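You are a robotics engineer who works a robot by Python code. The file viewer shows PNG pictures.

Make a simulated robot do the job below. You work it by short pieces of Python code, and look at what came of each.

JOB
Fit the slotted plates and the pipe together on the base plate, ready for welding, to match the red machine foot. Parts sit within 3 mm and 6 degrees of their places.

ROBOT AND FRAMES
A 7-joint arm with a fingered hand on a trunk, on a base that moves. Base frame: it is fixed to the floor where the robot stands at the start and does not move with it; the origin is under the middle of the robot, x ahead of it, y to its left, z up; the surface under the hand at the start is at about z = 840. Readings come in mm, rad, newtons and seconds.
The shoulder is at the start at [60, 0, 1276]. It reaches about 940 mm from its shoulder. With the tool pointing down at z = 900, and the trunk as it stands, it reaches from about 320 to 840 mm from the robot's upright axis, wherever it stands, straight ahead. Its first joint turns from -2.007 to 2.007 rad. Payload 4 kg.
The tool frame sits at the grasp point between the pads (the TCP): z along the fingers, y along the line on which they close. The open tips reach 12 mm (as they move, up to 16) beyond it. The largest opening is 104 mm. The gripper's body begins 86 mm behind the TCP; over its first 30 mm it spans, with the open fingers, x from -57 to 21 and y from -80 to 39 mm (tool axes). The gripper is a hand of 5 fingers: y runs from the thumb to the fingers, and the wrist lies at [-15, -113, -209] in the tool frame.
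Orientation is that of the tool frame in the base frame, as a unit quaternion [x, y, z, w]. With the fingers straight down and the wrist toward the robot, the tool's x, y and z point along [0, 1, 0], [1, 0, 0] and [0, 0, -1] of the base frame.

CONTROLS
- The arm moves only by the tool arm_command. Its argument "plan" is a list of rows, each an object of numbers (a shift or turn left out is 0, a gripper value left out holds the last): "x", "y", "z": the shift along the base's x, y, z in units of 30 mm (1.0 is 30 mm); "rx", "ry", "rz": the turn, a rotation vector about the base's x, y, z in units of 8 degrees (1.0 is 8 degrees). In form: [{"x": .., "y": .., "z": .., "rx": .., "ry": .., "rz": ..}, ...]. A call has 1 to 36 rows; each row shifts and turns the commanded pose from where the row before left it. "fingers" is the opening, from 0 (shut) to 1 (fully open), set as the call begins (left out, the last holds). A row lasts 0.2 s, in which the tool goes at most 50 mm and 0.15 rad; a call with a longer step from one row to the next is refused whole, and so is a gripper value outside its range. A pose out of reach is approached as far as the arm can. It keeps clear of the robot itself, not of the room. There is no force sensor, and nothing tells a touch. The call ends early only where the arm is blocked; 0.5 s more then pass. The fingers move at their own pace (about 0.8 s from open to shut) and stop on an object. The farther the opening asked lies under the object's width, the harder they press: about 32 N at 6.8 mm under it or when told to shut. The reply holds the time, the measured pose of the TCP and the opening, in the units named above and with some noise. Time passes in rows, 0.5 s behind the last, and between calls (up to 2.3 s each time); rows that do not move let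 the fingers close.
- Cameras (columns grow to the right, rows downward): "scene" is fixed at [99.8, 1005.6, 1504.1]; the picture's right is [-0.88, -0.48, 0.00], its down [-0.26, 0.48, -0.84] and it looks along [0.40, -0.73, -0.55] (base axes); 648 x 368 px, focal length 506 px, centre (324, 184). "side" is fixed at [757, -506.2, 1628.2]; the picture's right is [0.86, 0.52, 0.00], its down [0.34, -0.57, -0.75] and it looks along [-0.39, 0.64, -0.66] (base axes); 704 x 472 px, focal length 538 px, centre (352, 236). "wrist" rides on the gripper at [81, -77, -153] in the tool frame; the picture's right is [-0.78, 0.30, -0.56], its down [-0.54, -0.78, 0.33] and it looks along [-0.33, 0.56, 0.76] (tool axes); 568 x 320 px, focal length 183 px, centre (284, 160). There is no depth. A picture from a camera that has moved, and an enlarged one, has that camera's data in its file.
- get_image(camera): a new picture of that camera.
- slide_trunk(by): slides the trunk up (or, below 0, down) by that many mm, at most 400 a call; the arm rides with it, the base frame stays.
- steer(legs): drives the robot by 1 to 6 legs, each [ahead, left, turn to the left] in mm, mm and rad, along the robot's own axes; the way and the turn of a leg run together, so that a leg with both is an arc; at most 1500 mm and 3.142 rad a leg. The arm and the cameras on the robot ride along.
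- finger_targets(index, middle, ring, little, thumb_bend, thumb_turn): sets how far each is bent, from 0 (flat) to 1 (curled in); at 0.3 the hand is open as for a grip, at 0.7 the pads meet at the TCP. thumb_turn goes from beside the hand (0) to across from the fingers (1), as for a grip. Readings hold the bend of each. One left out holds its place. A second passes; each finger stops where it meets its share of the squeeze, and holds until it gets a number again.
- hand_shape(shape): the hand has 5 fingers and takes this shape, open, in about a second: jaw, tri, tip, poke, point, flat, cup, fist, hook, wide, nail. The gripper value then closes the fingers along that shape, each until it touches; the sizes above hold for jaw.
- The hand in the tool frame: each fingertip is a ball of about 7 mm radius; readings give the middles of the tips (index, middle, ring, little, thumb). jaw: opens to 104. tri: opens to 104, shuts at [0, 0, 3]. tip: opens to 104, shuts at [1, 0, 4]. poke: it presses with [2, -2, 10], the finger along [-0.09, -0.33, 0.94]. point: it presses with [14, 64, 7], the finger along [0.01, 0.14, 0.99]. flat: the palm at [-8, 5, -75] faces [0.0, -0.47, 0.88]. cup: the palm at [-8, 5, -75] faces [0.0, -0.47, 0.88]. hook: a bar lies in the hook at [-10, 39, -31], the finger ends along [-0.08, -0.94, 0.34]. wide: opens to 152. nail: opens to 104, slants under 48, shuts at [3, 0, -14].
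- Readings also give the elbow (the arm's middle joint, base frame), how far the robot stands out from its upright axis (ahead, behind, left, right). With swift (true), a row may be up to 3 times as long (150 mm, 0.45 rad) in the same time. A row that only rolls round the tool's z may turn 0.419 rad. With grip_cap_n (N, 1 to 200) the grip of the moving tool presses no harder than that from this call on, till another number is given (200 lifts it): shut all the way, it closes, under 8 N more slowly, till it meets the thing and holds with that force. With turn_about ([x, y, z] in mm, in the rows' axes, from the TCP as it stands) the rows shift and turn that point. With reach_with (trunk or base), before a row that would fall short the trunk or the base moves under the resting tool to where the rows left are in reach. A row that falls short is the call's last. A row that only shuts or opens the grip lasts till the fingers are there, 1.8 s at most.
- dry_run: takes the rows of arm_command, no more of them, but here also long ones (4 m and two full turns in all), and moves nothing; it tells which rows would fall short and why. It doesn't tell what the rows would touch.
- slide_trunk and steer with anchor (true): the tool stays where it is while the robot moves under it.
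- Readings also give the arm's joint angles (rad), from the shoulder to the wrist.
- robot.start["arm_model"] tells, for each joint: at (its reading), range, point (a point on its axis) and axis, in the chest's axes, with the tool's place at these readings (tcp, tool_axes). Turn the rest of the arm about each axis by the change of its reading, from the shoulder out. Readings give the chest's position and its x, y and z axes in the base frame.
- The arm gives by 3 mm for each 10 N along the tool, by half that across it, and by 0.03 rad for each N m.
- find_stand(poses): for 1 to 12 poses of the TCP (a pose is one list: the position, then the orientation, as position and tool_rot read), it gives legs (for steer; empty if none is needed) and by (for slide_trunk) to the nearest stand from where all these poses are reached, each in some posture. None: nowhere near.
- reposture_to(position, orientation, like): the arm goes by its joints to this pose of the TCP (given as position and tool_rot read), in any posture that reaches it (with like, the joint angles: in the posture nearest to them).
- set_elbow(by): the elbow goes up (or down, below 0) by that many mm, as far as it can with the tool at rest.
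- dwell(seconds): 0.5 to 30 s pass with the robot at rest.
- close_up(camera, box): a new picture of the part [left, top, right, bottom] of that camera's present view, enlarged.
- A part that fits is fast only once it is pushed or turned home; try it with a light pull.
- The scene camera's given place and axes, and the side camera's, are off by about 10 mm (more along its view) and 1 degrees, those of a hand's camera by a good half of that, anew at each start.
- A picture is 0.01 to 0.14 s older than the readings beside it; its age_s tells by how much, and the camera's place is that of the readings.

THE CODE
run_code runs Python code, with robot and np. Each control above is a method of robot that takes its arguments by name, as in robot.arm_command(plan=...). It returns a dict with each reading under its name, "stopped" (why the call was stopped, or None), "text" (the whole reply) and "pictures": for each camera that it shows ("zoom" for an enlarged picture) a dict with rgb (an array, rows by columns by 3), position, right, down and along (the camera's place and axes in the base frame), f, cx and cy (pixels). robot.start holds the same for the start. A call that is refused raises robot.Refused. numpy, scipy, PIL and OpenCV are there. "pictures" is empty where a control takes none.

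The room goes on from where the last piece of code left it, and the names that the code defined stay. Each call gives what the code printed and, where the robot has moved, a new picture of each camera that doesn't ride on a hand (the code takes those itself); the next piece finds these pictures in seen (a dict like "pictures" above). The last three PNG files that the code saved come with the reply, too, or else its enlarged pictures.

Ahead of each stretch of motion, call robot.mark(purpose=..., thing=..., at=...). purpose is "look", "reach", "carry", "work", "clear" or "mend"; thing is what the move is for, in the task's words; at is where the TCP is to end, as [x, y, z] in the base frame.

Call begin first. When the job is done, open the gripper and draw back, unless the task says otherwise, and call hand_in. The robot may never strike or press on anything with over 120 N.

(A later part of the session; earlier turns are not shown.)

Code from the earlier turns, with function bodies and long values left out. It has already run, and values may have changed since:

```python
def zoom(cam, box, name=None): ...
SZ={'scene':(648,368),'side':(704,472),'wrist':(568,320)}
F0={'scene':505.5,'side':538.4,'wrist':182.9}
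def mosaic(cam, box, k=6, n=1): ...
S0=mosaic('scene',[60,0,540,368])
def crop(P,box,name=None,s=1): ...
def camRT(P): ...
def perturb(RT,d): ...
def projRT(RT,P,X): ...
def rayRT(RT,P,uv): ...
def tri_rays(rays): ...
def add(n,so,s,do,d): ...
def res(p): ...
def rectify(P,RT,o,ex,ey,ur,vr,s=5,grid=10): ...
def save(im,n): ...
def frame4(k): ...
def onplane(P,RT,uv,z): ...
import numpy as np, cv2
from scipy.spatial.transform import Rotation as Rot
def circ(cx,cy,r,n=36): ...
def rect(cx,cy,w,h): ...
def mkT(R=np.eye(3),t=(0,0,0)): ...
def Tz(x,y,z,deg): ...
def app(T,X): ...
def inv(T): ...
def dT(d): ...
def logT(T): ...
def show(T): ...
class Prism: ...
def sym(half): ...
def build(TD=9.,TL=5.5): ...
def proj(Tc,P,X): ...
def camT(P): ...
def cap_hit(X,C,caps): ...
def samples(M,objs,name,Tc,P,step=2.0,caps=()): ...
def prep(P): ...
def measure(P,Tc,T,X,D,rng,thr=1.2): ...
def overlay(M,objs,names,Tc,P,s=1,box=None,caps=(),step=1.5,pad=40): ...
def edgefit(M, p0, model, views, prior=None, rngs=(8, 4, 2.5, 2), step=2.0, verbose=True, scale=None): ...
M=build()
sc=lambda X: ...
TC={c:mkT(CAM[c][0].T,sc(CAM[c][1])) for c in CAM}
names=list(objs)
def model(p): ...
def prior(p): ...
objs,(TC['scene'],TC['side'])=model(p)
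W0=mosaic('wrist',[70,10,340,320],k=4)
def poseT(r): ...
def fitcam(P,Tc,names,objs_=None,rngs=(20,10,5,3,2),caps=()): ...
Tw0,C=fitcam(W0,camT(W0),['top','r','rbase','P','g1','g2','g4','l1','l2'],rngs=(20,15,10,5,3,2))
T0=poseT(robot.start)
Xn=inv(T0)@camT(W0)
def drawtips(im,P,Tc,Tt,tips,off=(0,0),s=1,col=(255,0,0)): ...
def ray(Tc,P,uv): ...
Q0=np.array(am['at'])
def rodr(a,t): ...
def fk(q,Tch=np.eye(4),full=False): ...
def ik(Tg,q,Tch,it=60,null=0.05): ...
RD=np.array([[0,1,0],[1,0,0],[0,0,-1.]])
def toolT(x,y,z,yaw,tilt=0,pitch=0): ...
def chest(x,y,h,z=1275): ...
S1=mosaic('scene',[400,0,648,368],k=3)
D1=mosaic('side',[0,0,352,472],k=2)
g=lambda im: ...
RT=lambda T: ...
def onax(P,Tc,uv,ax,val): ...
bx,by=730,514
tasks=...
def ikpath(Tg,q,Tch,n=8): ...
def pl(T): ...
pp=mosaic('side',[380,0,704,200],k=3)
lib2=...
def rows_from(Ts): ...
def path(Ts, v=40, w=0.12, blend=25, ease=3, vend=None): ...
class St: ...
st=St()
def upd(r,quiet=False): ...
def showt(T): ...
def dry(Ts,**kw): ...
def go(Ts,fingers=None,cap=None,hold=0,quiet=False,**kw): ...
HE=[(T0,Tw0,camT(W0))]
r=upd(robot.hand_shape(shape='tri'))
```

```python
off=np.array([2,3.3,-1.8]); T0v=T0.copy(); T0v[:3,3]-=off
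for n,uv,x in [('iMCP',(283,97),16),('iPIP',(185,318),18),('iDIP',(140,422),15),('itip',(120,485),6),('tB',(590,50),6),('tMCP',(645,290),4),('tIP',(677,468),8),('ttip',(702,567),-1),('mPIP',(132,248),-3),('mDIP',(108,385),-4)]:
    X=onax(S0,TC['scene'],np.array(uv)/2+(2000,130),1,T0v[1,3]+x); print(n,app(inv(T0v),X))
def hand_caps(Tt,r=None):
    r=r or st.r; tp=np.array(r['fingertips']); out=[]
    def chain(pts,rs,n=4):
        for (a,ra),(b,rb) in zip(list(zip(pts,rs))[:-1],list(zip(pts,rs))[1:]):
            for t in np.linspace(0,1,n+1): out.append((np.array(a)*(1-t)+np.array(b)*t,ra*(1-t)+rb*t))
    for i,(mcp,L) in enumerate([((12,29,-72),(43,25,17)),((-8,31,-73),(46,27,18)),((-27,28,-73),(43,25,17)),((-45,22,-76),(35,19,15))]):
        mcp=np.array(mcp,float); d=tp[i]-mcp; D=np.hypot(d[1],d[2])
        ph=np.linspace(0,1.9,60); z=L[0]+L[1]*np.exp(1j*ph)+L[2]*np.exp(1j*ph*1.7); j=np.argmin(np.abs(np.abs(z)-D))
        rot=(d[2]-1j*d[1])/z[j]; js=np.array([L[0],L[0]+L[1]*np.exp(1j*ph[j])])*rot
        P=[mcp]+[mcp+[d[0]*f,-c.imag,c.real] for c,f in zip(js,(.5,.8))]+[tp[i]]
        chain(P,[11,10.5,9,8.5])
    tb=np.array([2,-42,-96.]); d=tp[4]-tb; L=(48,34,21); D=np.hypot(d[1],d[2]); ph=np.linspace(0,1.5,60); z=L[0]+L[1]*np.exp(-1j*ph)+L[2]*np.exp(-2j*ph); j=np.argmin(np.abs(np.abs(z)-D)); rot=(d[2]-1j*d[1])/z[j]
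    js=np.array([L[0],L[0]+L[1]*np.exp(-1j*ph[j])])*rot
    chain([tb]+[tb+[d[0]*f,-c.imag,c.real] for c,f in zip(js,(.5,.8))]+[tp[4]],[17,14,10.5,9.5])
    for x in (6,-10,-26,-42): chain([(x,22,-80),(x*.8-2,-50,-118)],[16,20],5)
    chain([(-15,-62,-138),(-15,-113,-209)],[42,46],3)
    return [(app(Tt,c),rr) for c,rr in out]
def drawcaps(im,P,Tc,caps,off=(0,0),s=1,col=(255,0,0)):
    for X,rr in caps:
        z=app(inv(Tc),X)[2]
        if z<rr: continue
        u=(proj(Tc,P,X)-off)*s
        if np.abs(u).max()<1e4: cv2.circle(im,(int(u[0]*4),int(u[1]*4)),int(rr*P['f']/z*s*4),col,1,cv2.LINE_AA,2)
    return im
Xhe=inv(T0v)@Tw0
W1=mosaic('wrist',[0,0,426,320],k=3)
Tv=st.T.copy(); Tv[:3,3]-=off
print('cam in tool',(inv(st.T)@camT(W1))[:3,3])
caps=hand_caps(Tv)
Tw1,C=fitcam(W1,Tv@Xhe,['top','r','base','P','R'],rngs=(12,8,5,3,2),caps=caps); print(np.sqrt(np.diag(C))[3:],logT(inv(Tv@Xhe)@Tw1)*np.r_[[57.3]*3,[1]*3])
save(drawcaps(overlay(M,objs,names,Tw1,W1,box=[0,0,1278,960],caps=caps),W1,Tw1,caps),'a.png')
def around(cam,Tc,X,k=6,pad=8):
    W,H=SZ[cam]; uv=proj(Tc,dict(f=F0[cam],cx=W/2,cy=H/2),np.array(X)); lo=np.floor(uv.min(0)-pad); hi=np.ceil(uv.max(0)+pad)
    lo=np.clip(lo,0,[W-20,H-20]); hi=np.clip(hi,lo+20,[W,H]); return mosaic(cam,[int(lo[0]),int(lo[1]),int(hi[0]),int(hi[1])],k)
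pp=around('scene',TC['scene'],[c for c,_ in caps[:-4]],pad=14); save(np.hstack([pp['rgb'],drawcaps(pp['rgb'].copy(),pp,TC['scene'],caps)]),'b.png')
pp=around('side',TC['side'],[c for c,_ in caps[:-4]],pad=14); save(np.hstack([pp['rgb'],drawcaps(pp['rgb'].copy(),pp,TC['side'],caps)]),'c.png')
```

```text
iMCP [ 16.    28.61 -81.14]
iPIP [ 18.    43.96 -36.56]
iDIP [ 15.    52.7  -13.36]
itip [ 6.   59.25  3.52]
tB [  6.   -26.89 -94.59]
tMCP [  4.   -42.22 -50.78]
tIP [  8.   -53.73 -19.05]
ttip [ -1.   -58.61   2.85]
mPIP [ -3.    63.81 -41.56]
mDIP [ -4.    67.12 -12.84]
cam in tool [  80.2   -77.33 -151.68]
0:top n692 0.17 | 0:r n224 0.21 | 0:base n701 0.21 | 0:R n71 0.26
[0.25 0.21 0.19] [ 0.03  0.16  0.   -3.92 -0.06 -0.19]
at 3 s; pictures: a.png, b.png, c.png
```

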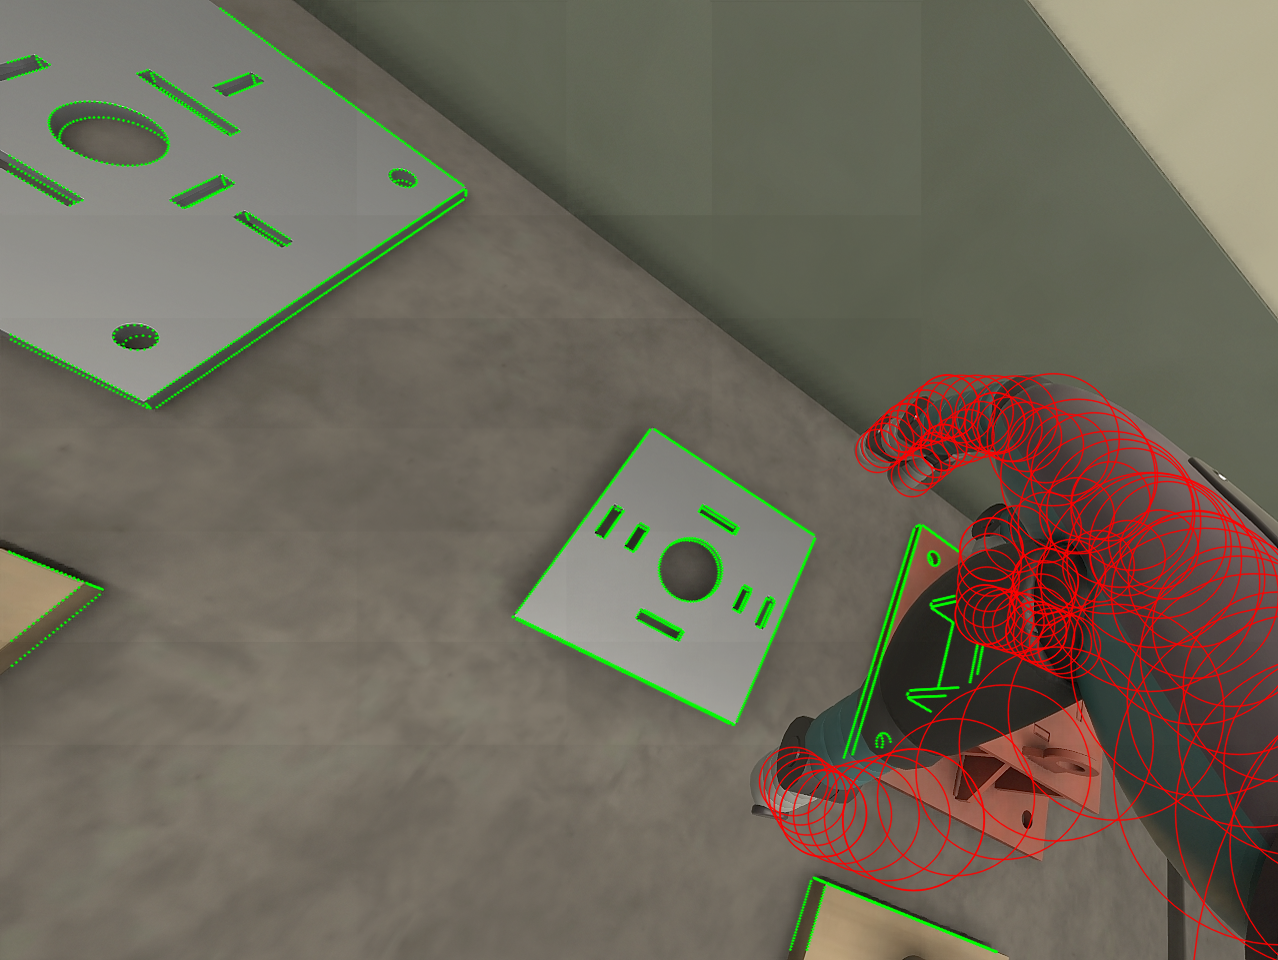

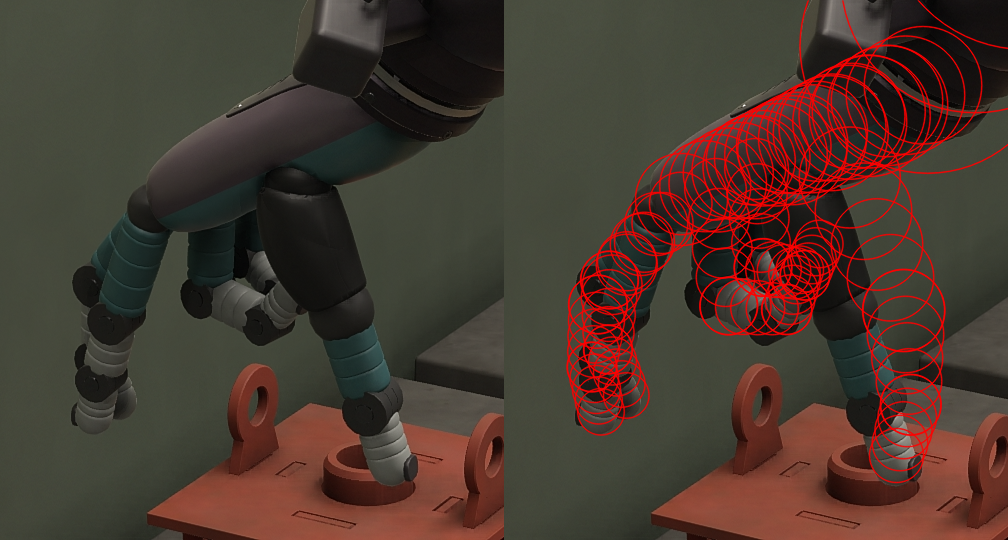

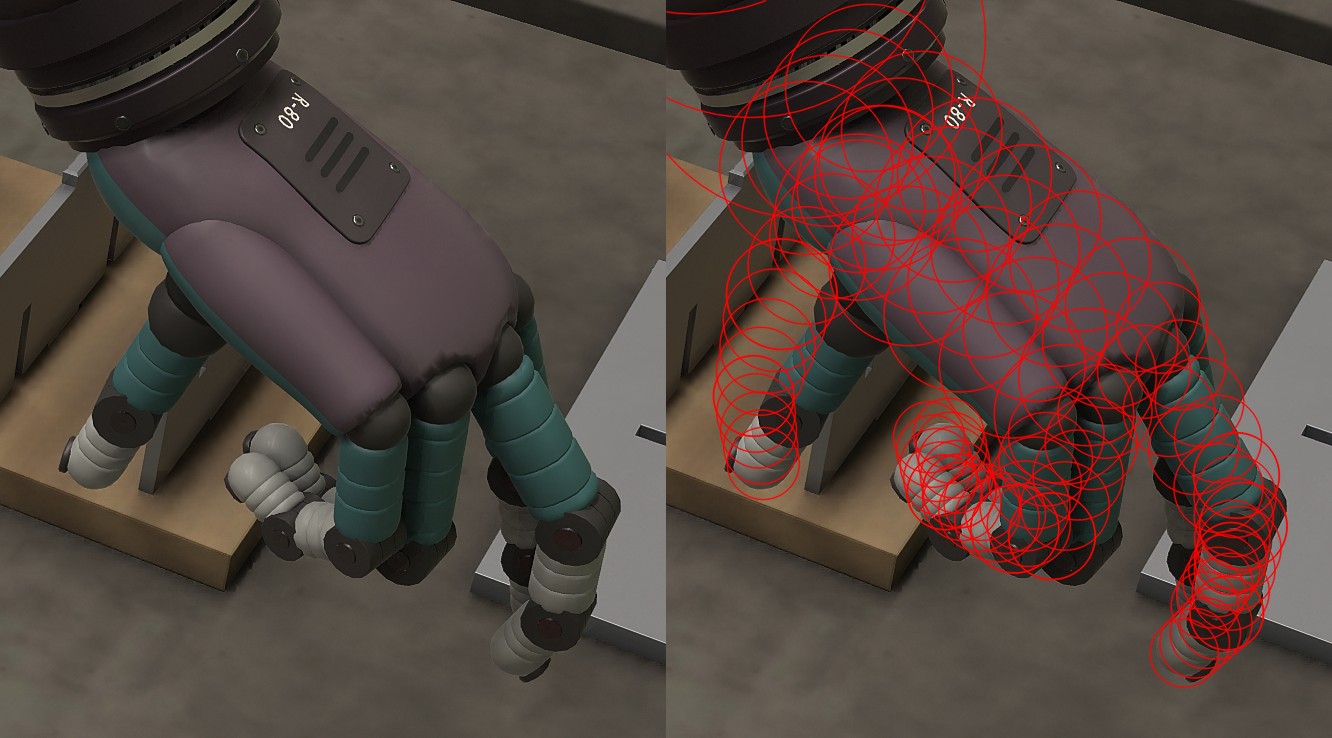

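```python
import inspect
def hand_caps(Tt,r=None):
    r=r or st.r; tp=np.array(r['fingertips']); out=[]
    def chain(pts,rs,n=4):
        for (a,ra),(b,rb) in zip(list(zip(pts,rs))[:-1],list(zip(pts,rs))[1:]):
            for t in np.linspace(0,1,n+1): out.append((np.array(a)*(1-t)+np.array(b)*t,ra*(1-t)+rb*t))
    for i,(mcp,L) in enumerate([((14,28,-79),(46,26,18)),((-8,33,-76),(46,27,18)),((-27,28,-77),(46,26,18)),((-45,22,-76),(38,20,16))]):
        mcp=np.array(mcp,float); d=tp[i]-mcp; D=np.hypot(d[1],d[2])
        ph=np.linspace(0,1.9,60); z=L[0]+L[1]*np.exp(1j*ph)+L[2]*np.exp(1j*ph*1.7); j=np.argmin(np.abs(np.abs(z)-D))
        rot=(d[2]-1j*d[1])/z[j]; js=np.array([L[0],L[0]+L[1]*np.exp(1j*ph[j])])*rot
        P=[mcp]+[mcp+[d[0]*f,-c.imag,c.real] for c,f in zip(js,(.5,.8))]+[tp[i]]
        chain(P,[11,10.5,9,8.5])
    tb=np.array([4,-25,-95.]); d=tp[4]-tb; L=(47,34,22); D=np.hypot(d[1],d[2]); ph=np.linspace(0,1.5,60); z=L[0]+L[1]*np.exp(-1j*ph)+L[2]*np.exp(-2j*ph); j=np.argmin(np.abs(np.abs(z)-D)); rot=(d[2]-1j*d[1])/z[j]
    js=np.array([L[0],L[0]+L[1]*np.exp(-1j*ph[j])])*rot
    chain([tb]+[tb+[d[0]*f,-c.imag,c.real] for c,f in zip(js,(.5,.8))]+[tp[4]],[19,15,10.5,9.5])
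    for x in (6,-10,-26,-42): chain([(x,22,-80),(x*.8-2,-50,-118)],[16,20],5)
    chain([(-15,-62,-138),(-15,-113,-209)],[42,46],3)
    return [(app(Tt,c),rr) for c,rr in out]
HE.append((st.T.copy(),Tw1,camT(W1)))
r=go([toolT(507,447,1010,-.9),toolT(505.5,448,966,-.9)],fingers=0.4,blend=50)
W2=mosaic('wrist',[0,0,426,320],k=3)
Tv=st.T.copy(); Tv[:3,3]-=off
print('cam in tool',(inv(st.T)@camT(W2))[:3,3])
caps=hand_caps(Tv)
Tw2,C=fitcam(W2,Tv@Xhe,['base','R','A1','A2','B2'],rngs=(16,12,8,5,3,2),caps=caps); print(np.sqrt(np.diag(C))[3:],logT(inv(Tv@Xhe)@Tw2)*np.r_[[57.3]*3,[1]*3])
save(drawcaps(overlay(M,objs,names,Tw2,W2,box=[0,0,1278,960],caps=caps),W2,Tw2,caps[:75:5]),'a.png')
pS=around('scene',TC['scene'],[c for c,_ in caps[:-4]],pad=14); save(np.hstack([pS['rgb'],drawcaps(pS['rgb'].copy(),pS,TC['scene'],caps)]),'b.png')
pD=around('side',TC['side'],[c for c,_ in caps[:-4]],pad=14); save(np.hstack([pD['rgb'],drawcaps(pD['rgb'].copy(),pD,TC['side'],caps)]),'c.png')
```

```text
t=7.2 stopped: None | TCP p=[503.80 446.90 966.50] rx=-0.24 ry=0.08 rz=-1.13 | grip 42.5 bend [0.54, 0.55, 0.95, 0.96, 0.53, 1.0]
   tips [[7.9, 28.5, 4.0], [-8.3, 27.6, 2.7], [-24.8, -6.9, -54.7], [-37.4, -8.0, -62.3], [0.2, -29.0, 3.1]] 
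   q [-1.297, 0.855, -0.466, 2.346, 0.562, -0.396, 0.496] trunk [-856.0, 134.0] base [159.2, 246.1, 0.001]
   13 rows; measured-commanded [-1.7 -1.1  0.5] [-0.24  0.08 -0.23]
cam in tool [  80.82  -78.14 -153.54]
0:base n1047 0.28 | 0:R n225 0.20 | 0:A1 n24 1.19 | 0:A2 n305 0.46 | 0:B2 n370 1.05
[0.13 0.09 0.07] [ 0.   -0.02 -0.1  -3.78 -0.1  -1.2 ]
at 7 s; pictures: scene, side, a.png, b.png, c.png
```

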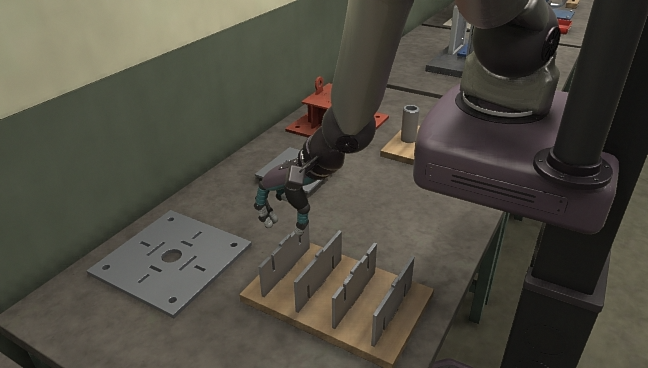

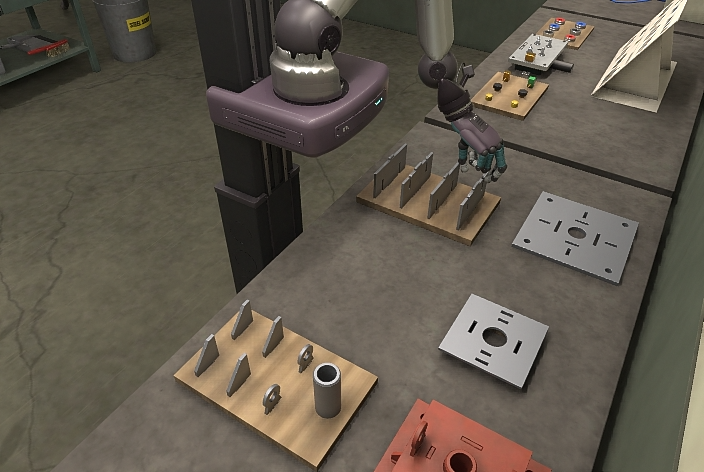

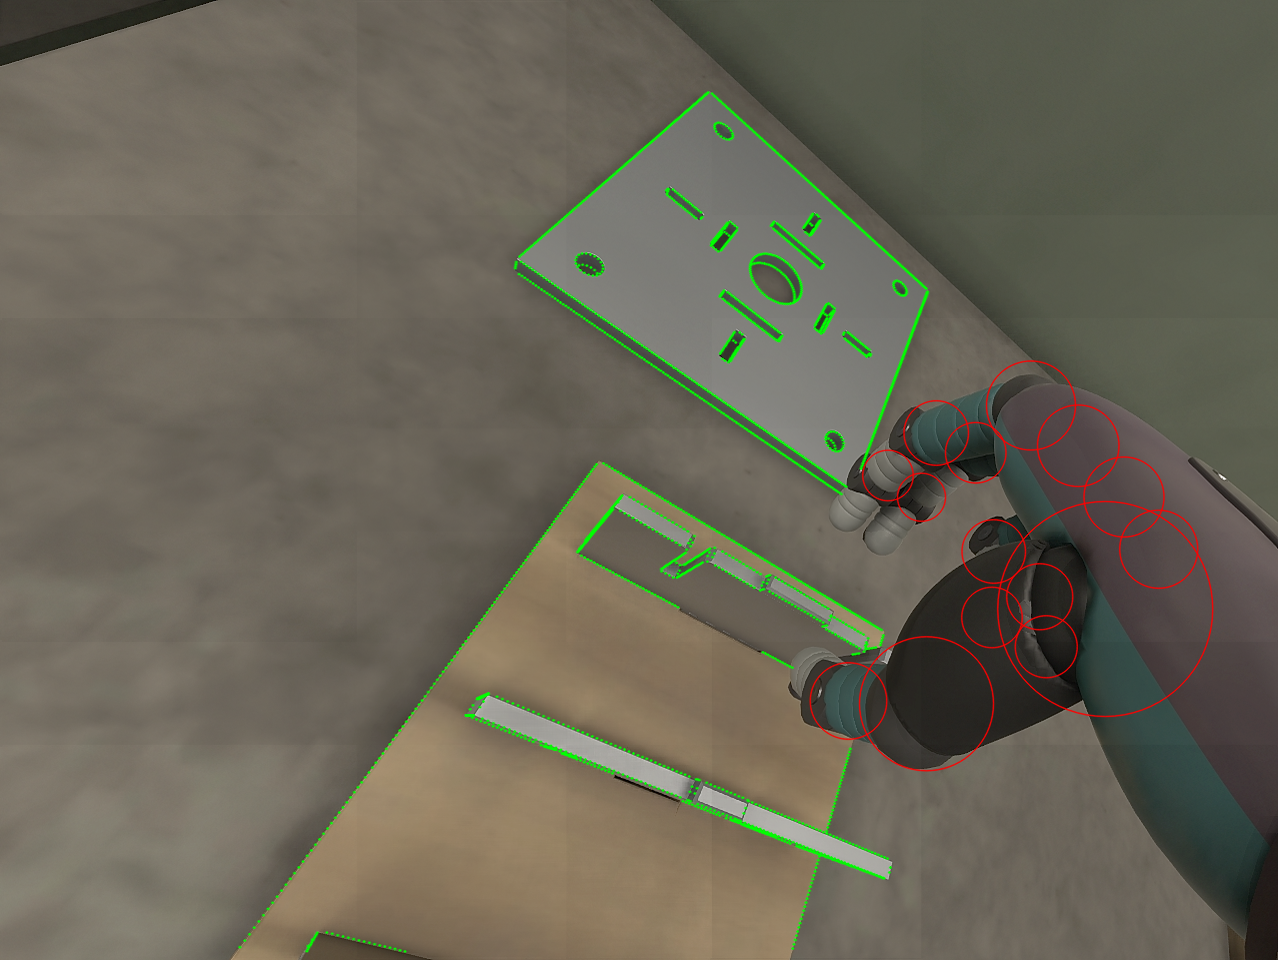

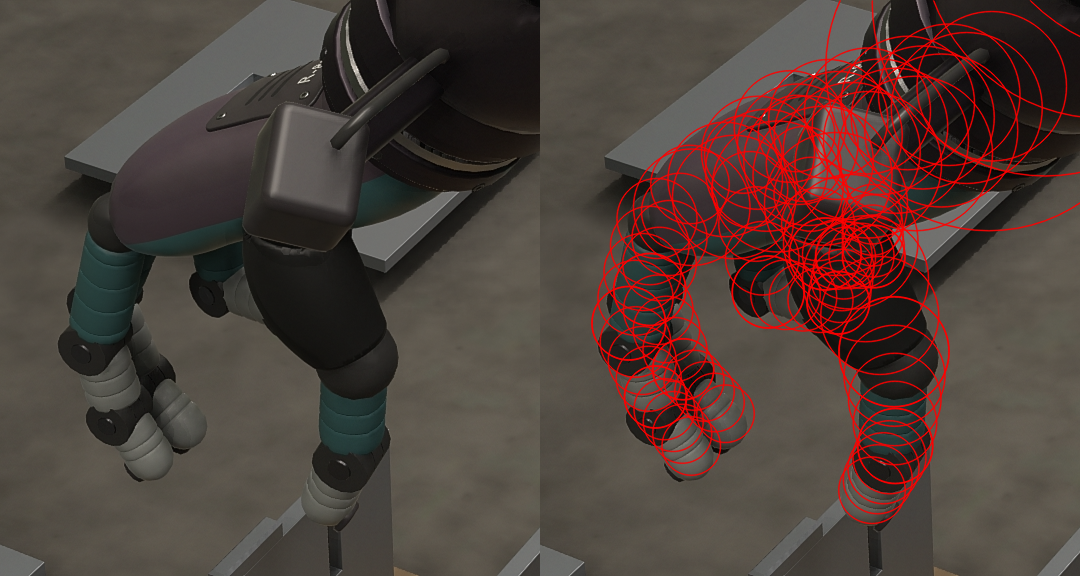

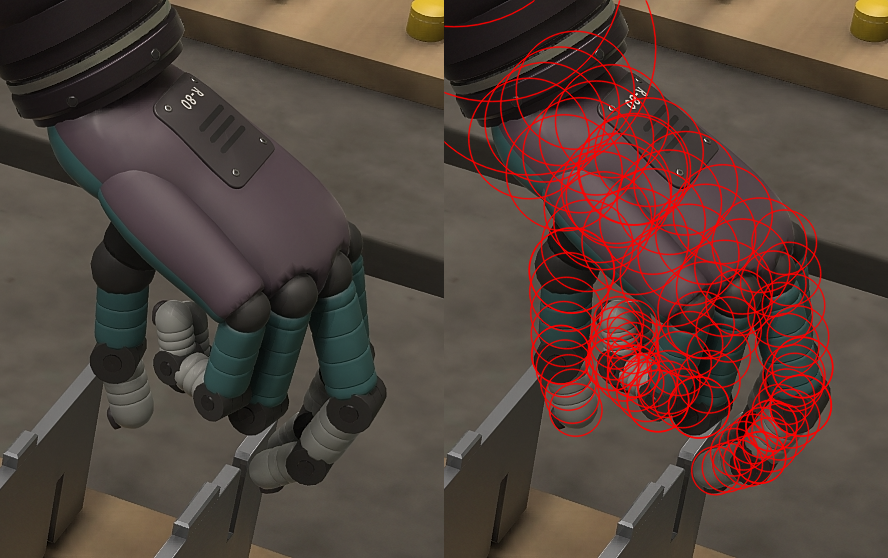

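```python
HE.append((st.T.copy(),Tw2,camT(W2)))
for Tt,Tw,Tr in HE: print(Tw[:3,3]-Tr[:3,3],np.degrees(Rot.from_matrix(Tw[:3,:3]@Tr[:3,:3].T).as_rotvec()), (inv(Tt)@Tr)[:3,3], np.degrees(Rot.from_matrix((inv(Tt)@Tr)[:3,:3]@Xn[:3,:3].T).as_rotvec()))
tp=st.r['fingertips']
for nm,i,ob in [('thumb',4,[(TC['scene'],pS,(327,499)),(TC['side'],pD,(130,407)),(Tw2,W2,(815,672))]),('index',0,[(TC['scene'],pS,(150,459)),(Tw2,W2,(848,513))]),('middle',1,[(TC['scene'],pS,(184,426)),(TC['side'],pD,(266,470)),(Tw2,W2,(881,537))])]:
    X,e=tri_rays([ray(*o) for o in ob]); print(nm,X,np.round(e,1),'reading-seen',app(st.T,tp[i])-X)
Wz=mosaic('wrist',[250,150,330,250],k=6)
im=drawtips(Wz['rgb'].copy(),Wz,Tw2,Tv,[tp[0],tp[1],tp[4]]); im=drawtips(im,Wz,camT(W2),st.T,[tp[0],tp[1],tp[4]],col=(0,255,255)); save(cv2.resize(im,None,fx=2,fy=2),'a.png')
```

```text
[ 2.64 -3.66  0.62] [-0.32 -0.06  0.4 ] [  80.    -78.03 -153.18] [0. 0. 0.]
[ 0.69 -0.74  0.08] [-0.44 -0.12  0.48] [  80.2   -77.33 -151.68] [-0.06  0.01  0.11]
[ 1.05 -1.19 -0.93] [-0.38  0.03  0.47] [  80.82  -78.14 -153.54] [-0.04  0.02 -0.02]
thumb [472.   447.13 964.35] [0.6 0.7 0.3] reading-seen [ 2.81  0.54 -0.91]
index [529.54 453.21 961.26] [0.1 0.1] reading-seen [2.91 1.01 1.16]
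middle [527.3  437.82 963.35] [0.5 0.7 0.3] reading-seen [3.93 0.23 0.44]
at 7 s; pictures: a.png
```

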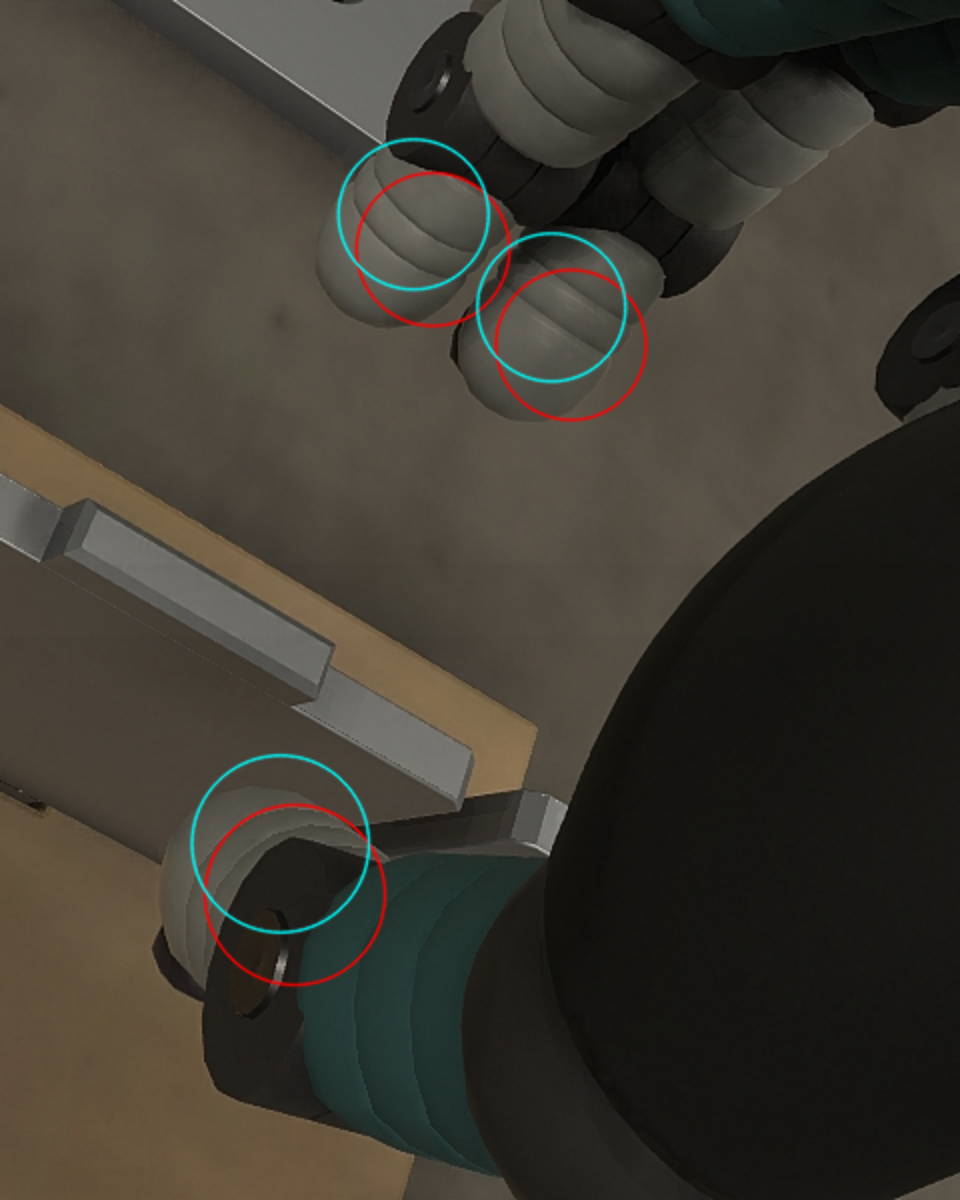

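```python
off=np.array([3.1,0.6,0.1]); Tv=st.T.copy(); Tv[:3,3]-=off
Xhe=inv(Tv)@Tw2; print(Xhe[:3,3])
st.V=Tv.copy(); st.cmdV=st.cmd.copy()
def tocmd(Tg):
    # wanted tool pose in the vision frame -> commanded pose, by the last seen difference
    return mkT(Tg[:3,:3]@st.V[:3,:3].T@st.cmdV[:3,:3],Tg[:3,3]+st.cmdV[:3,3]-st.V[:3,3])
def grip(f,cap=None,n=1):
    a={} if cap is None else dict(grip_cap_n=cap)
    return upd(robot.arm_command(plan=[dict(x=0)]*n,fingers=f,**a))
Tg=toolT(502.78,446.13,915.5,-.95)
r=go([tocmd(Tg)],v=25,ease=2)
r=grip(0)
```

```text
[  80.32  -73.98 -152.71]
t=8.5 stopped: None | TCP p=[506.80 447.40 916.20] rx=0.08 ry=-0.24 rz=-0.65 | grip 42.5 bend [0.54, 0.55, 0.95, 0.96, 0.53, 1.0]
   tips [[7.9, 28.5, 4.0], [-8.3, 27.6, 2.7], [-24.8, -6.9, -54.7], [-37.4, -8.0, -62.3], [0.2, -29.0, 3.1]] 
   q [-1.21, 1.033, -0.36, 2.274, 0.531, -0.529, 0.569] trunk [-856.0, 134.0] base [159.2, 246.1, 0.001]
   4 rows; measured-commanded [-0.78 -0.43  1.1 ] [-0.16 -0.16  0.07]
t=11.5 stopped: None | TCP p=[506.10 447.90 916.20] rx=0.00 ry=-0.32 rz=-0.65 | grip 0.0 bend [0.71, 0.72, 0.99, 1.0, 0.64, 1.0]
   tips [[9.9, 1.5, 2.7], [-9.1, 0.5, 3.0], [-24.8, -7.3, -61.2], [-35.6, -6.9, -67.9], [0.0, -13.7, 2.1]] 
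   q [-1.21, 1.031, -0.36, 2.276, 0.531, -0.531, 0.569] trunk [-856.0, 134.0] base [159.2, 246.1, 0.001]
at 12 s; pictures: scene, side
```

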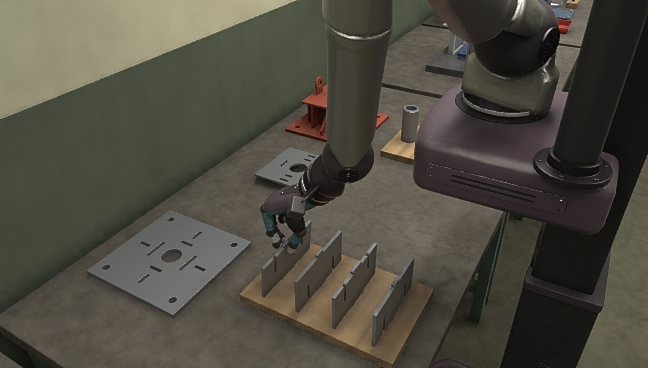

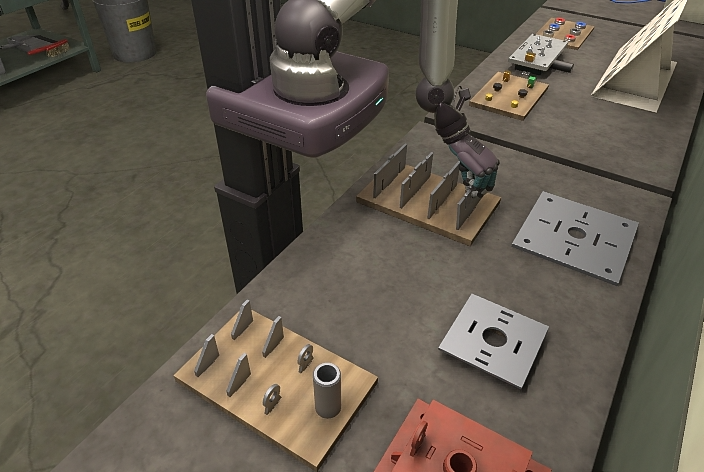

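```python
def corners(kind,T):
    out=[]
    for pr in M[kind]:
        for w in (pr.w0,pr.w1): out.append(np.c_[pr.polys[0],np.full(len(pr.polys[0]),w)]@pr.A)
    return app(T,np.vstack(out))
def predV():
    T=st.T.copy(); T[:3,3]-=off; return T
def shoot(X,kw=3,wbox=(100,30,400,320),fixed=True):
    st.W=mosaic('wrist',list(wbox),k=kw)
    if fixed: st.S=around('scene',TC['scene'],X); st.D=around('side',TC['side'],X)
def fitall(free,static,rngs=(12,8,5,3,2),wr=True,cams=('S','D'),sig=(0.1,8),Tw=None,wS=1,rs=(1,.7,.7)):
    # fits the wrist camera on static things and the poses of the free parts on all views
    Tw=predV()@Xhe if Tw is None else Tw
    caps=hand_caps(Tw@inv(Xhe)); o0=dict(objs)
    def model(p):
        o=dict(o0)
        for i,n in enumerate(free): o[n]=(o0[n][0],o0[n][1]@dT(p[6+6*i:12+6*i]))
        return o,[Tw@dT(p[:6])]+[TC[{'S':'scene','D':'side'}[c]] for c in cams]
    cc=caps+[(Tw[:3,3],26)]
    views=[dict(P=st.W,names=list(static)+(list(free) if wr else []),caps=caps,rs=rs[0])]+[dict(P=getattr(st,c),names=list(free),caps=cc,w=wS,rs=rs[1]) for c in cams]
    s=np.r_[[.01]*3,[3]*3,np.tile([sig[0]]*3+[sig[1]]*3,len(free))]
    p,C=edgefit(M,np.zeros(len(s)),model,views,lambda p:p/s,rngs=rngs,step=1.5)
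    o,Ts=model(p); objs.update(o); st.Tw=Ts[0]; st.V=Ts[0]@inv(Xhe); st.cmdV=st.cmd.copy(); st.caps=caps; sd=np.sqrt(np.diag(C))
    print('tool V',showt(st.V),' reading-V',st.T[:3,3]-st.V[:3,3],np.degrees(Rot.from_matrix(st.T[:3,:3]@st.V[:3,:3].T).as_rotvec()),'sd',sd[3:6])
    for i,n in enumerate(free): print(n,show(objs[n][1]),'sd',np.degrees(sd[6+6*i:9+6*i]),sd[9+6*i:12+6*i])
def view(ns,ws=1,s=1.5,pad=60):
    save(overlay(M,objs,ns,st.Tw,st.W,s=ws,caps=st.caps,box=[0,0,st.W['rgb'].shape[1],st.W['rgb'].shape[0]],step=2.5),'a.png')
    for P,c,f in ((st.S,'scene','b.png'),(st.D,'side','c.png')):
        save(overlay(M,objs,ns,TC[c],P,s=s,caps=st.caps,box=[0,0,P['rgb'].shape[1],P['rgb'].shape[0]],step=2.5),f)
shoot(np.vstack([corners(*objs['A2']),predV()[:3,3]+[0,0,50]]))
objs['A2']=('A',objs['A2'][1]@mkT(Rot.from_euler('x',-5,degrees=True).as_matrix()))
fitall(['A2'],['base','R','B2'],rngs=(16,12,8,5,3,2))
view(['A2','base','R','B2'])
print(show(inv(st.V)@objs['A2'][1]))
```

```text
0:base n1151 0.32 | 0:R n204 0.21 | 0:B2 n416 0.67 | 0:A2 n295 0.45 | 1:A2 n368 0.31 | 2:A2 n244 0.33
tool V p=[503.80 446.31 916.10] rx=0.04 ry=-0.49 rz=-0.66  reading-V [2.3  1.59 0.1 ] [-0.04  0.17  0.02] sd [0.1  0.07 0.06]
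A2 p=[502.71 446.13 858.35] rx=-5.19 ry=0.08 rz=89.06 sd [0.04 0.05 0.02] [0.07 0.04 0.05]
p=[-0.24 -1.59 57.74] rx=175.30 ry=-0.12 rz=0.28
at 12 s; pictures: a.png, b.png, c.png
```

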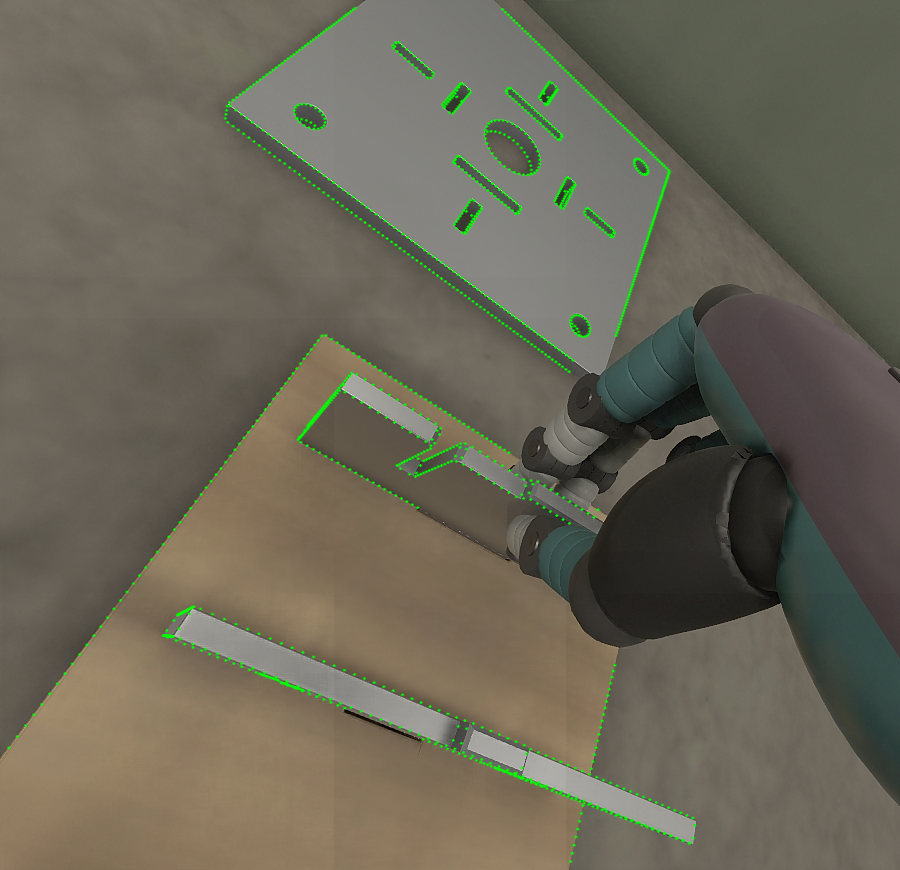

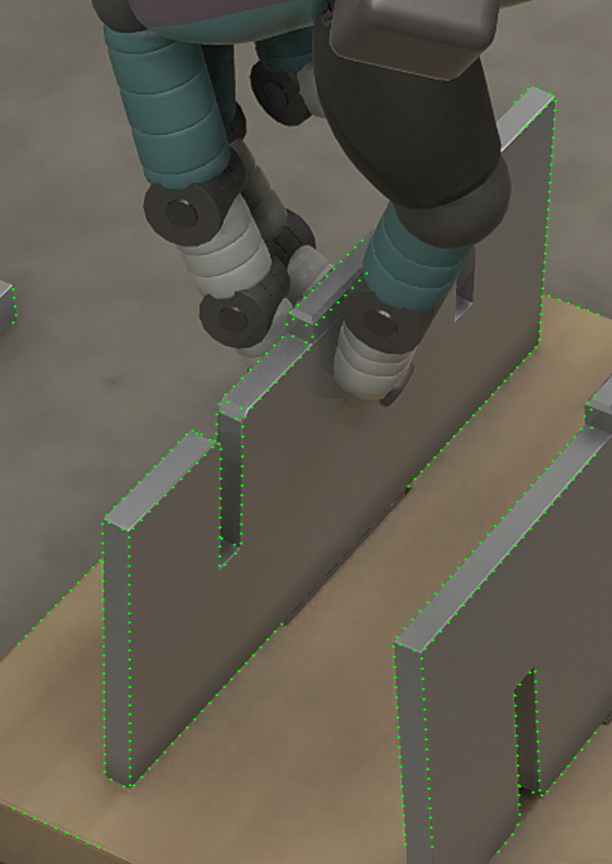

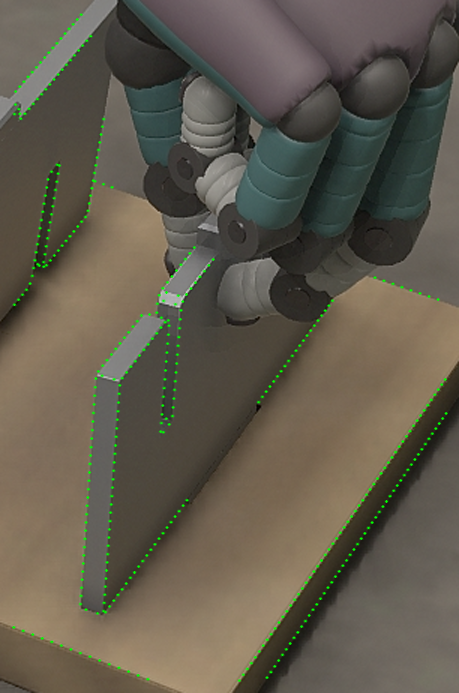

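```python
def sh(T,dx=0,dy=0,dz=0):
    T=T.copy(); T[:3,3]+=[dx,dy,dz]; return T
robot.mark(purpose='carry',thing='slotted plate (slots up)',at=[779,511,907])
Gh=inv(st.V)@objs['A2'][1]
r=go([sh(st.cmd,5,0,1),sh(st.cmd,5,0,32)],v=10,ease=1.5,blend=3)
objs['A2']=('A',Tz(502.7,446.1,890,89.06))
shoot(np.vstack([corners(*objs['A2']),predV()[:3,3]+[0,0,50]]))
fitall(['A2'],['base','R','B2'],rngs=(20,12,8,5,3,2))
view(['A2','base','R','B2'])
print(show(inv(st.V)@objs['A2'][1]))
```

```text
t=13.0 stopped: None | TCP p=[511.70 446.80 948.30] rx=0.08 ry=-0.40 rz=-0.65 | grip 0.0 bend [0.71, 0.72, 1.0, 1.0, 0.64, 1.0]
   tips [[9.9, 1.5, 2.7], [-9.1, 0.5, 3.0], [-25.3, -5.2, -66.1], [-37.7, -5.1, -71.6], [0.3, -13.3, 2.4]] 
   q [-1.236, 0.918, -0.419, 2.314, 0.525, -0.456, 0.522] trunk [-856.0, 134.0] base [159.2, 246.1, 0.001]
   5 rows; measured-commanded [-0.88 -1.03  1.2 ] [-0.16 -0.32  0.07]
0:base n1262 0.30 | 0:R n165 0.12 | 0:B2 n298 0.94 | 0:A2 n331 0.32 | 1:A2 n365 0.41 | 2:A2 n294 0.32
tool V p=[508.82 446.20 946.74] rx=-0.04 ry=-0.40 rz=-0.63  reading-V [2.88 0.6  1.56] [ 0.12 -0.01 -0.02] sd [0.12 0.08 0.06]
A2 p=[503.85 445.02 888.72] rx=-1.49 ry=1.36 rz=88.95 sd [0.04 0.04 0.02] [0.06 0.04 0.05]
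p=[-1.20 -5.36 57.98] rx=178.91 ry=-1.32 rz=0.41
at 13 s; pictures: scene, side, a.png, b.png, c.png
```

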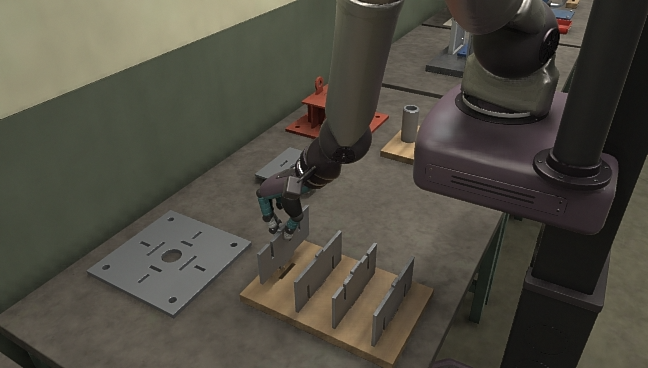

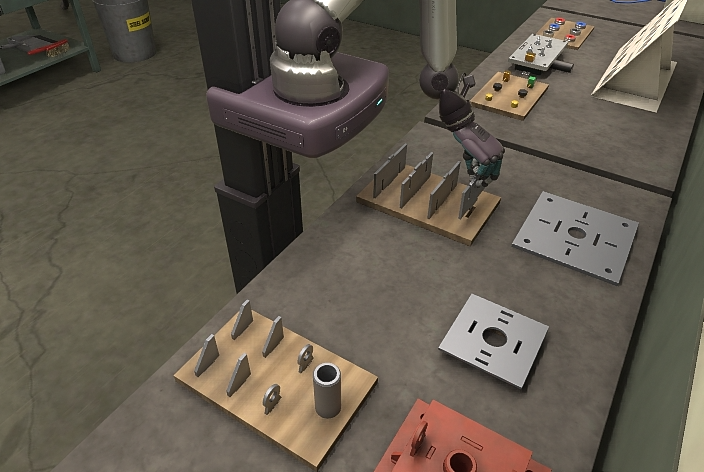

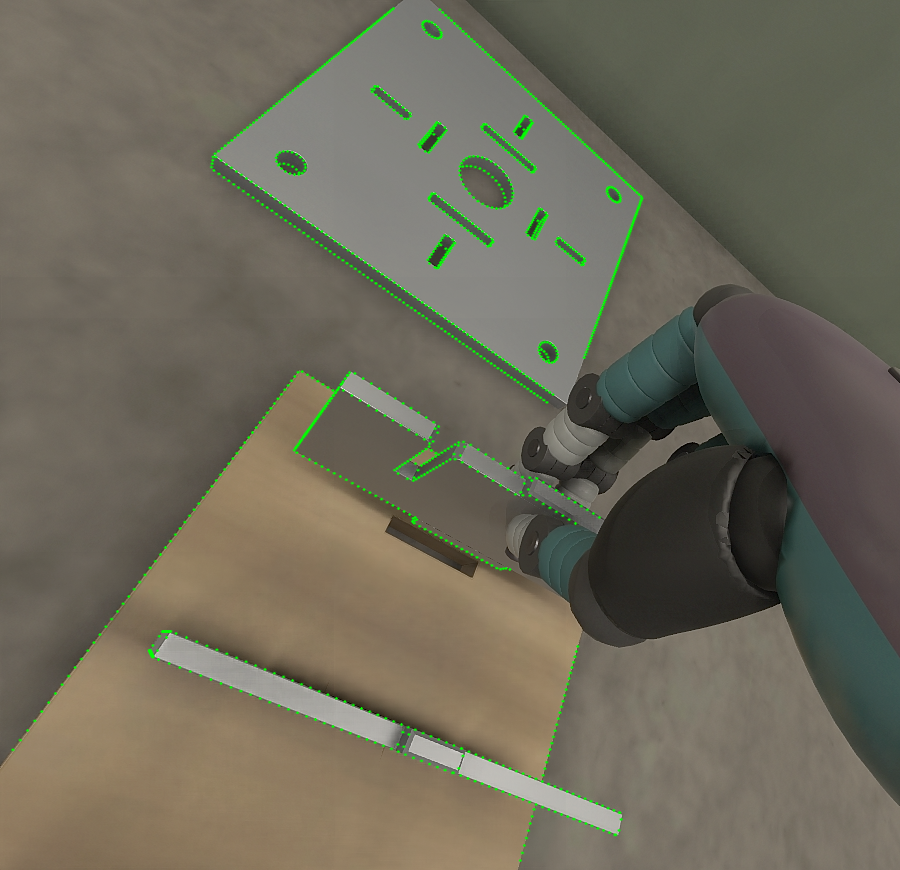

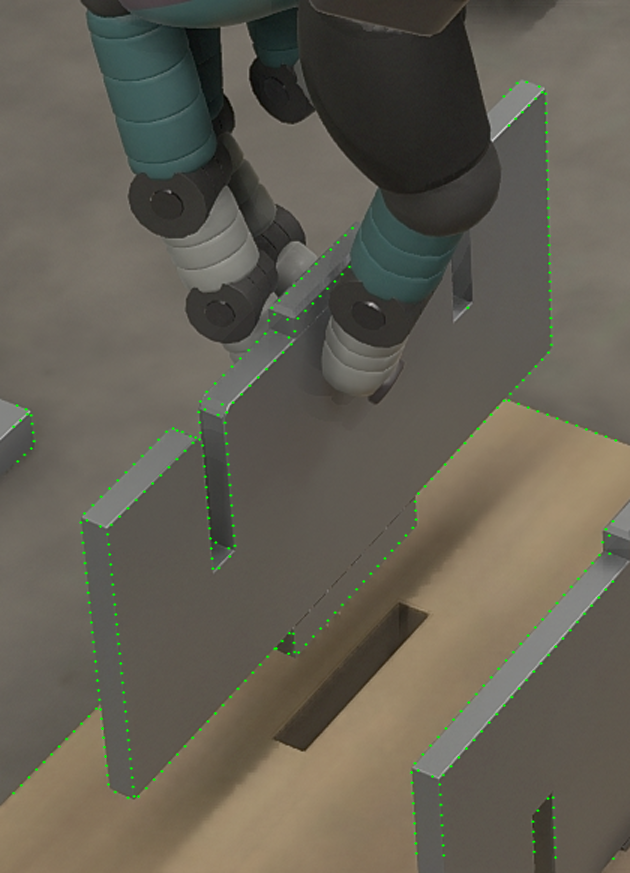

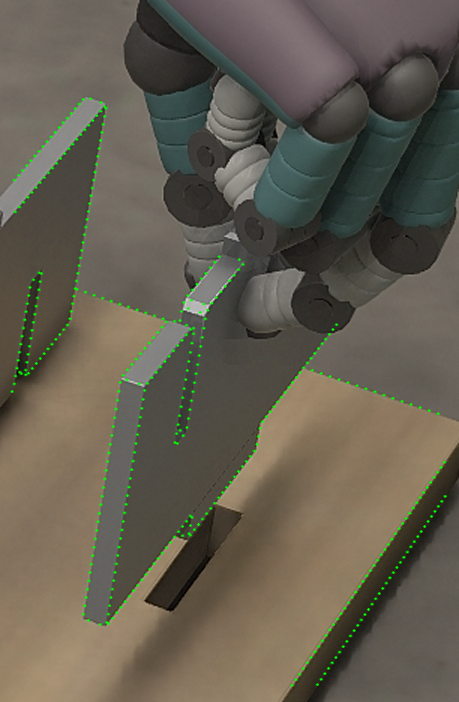

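```python
def slot(x,y,z,yaw): return objs['base'][1]@Tz(x,y,z,yaw)
def rel(n,Tg):
    # error of part n against its place, in the base plate's axes
    B=objs['base'][1][:3,:3]; T=objs[n][1]
    print(n,'vs place: dpos',B.T@(T[:3,3]-Tg[:3,3]),'tab tip',B.T@(app(T,[0,0,-9])-app(Tg,[0,0,-9])),'drot',np.degrees(B.T@Rot.from_matrix(T[:3,:3]@Tg[:3,:3].T).as_rotvec()))
GOAL={'A2':slot(42,0,0,90),'A1':slot(-42,0,0,90)}
st.G=inv(st.V)@objs['A2'][1]
def cmd_for(Tp): return tocmd(Tp@inv(st.G))
Ts=[cmd_for(sh(GOAL['A2'],-25,-6,42)),cmd_for(sh(GOAL['A2'],0,0,14))]
dry(Ts,v=35)
r=go(Ts,v=35,blend=25)
def track(n,static=('base',),extra=50,rngs=(14,8,5,3,2),**kw):
    objs[n]=(objs[n][0],predV()@st.G)
    shoot(np.vstack([corners(*objs[n]),objs[n][1][:3,3]+[0,0,-extra*.6]]),**kw)
    fitall([n],list(static),rngs=rngs)
    G_=inv(st.V)@objs[n][1]; d=logT(inv(st.G)@G_); print('in-hand change',np.degrees(d[:3]),d[3:]); st.G=G_
    if n in GOAL: rel(n,GOAL[n])
track('A2'); view(['A2','base'])
```

```text
11 rows: every row is in reach
fingertips at the last pose, as now bent (base frame): [[780.0, 521.0, 920.0], [780.0, 503.0, 919.0], [775.0, 485.0, 988.0], [775.0, 473.0, 993.0], [766.0, 513.0, 921.0]]
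t=16.3 stopped: None | TCP p=[778.40 511.10 923.10] rx=1.61 ry=1.63 rz=-0.46 | grip 0.0 bend [0.71, 0.76, 1.0, 1.0, 0.69, 1.0]
   tips [[9.9, 1.5, 2.7], [-10.2, -10.0, -4.3], [-25.1, -3.6, -65.3], [-37.7, -5.1, -71.6], [1.0, -0.3, -0.8]] 
   q [-0.784, 1.182, -0.431, 1.426, 0.347, 0.065, 0.394] trunk [-856.0, 134.0] base [159.2, 246.1, 0.001]
   11 rows; measured-commanded [-1.95 -0.77  0.96] [ 0.01  0.22 -0.18]
0:base n750 0.17 | 0:A2 n49 1.27 | 1:A2 n86 0.41 | 2:A2 n85 0.62
tool V p=[777.22 510.85 921.91] rx=1.78 ry=1.72 rz=-0.54  reading-V [1.18 0.25 1.19] [-0.16 -0.09  0.08] sd [0.33 0.29 0.16]
A2 p=[769.82 513.15 864.34] rx=1.28 ry=0.04 rz=88.96 sd [0.1  0.11 0.1 ] [0.2  0.08 0.12]
in-hand change [ 0.63  0.48 -0.07] [1.64 0.33 0.22]
A2 vs place: dpos [-0.35  2.74 14.45] tab tip [-0.55  2.73 14.45] drot [-0.04  1.28 -0.42]
at 16 s; pictures: scene, side, a.png, b.png, c.png
```

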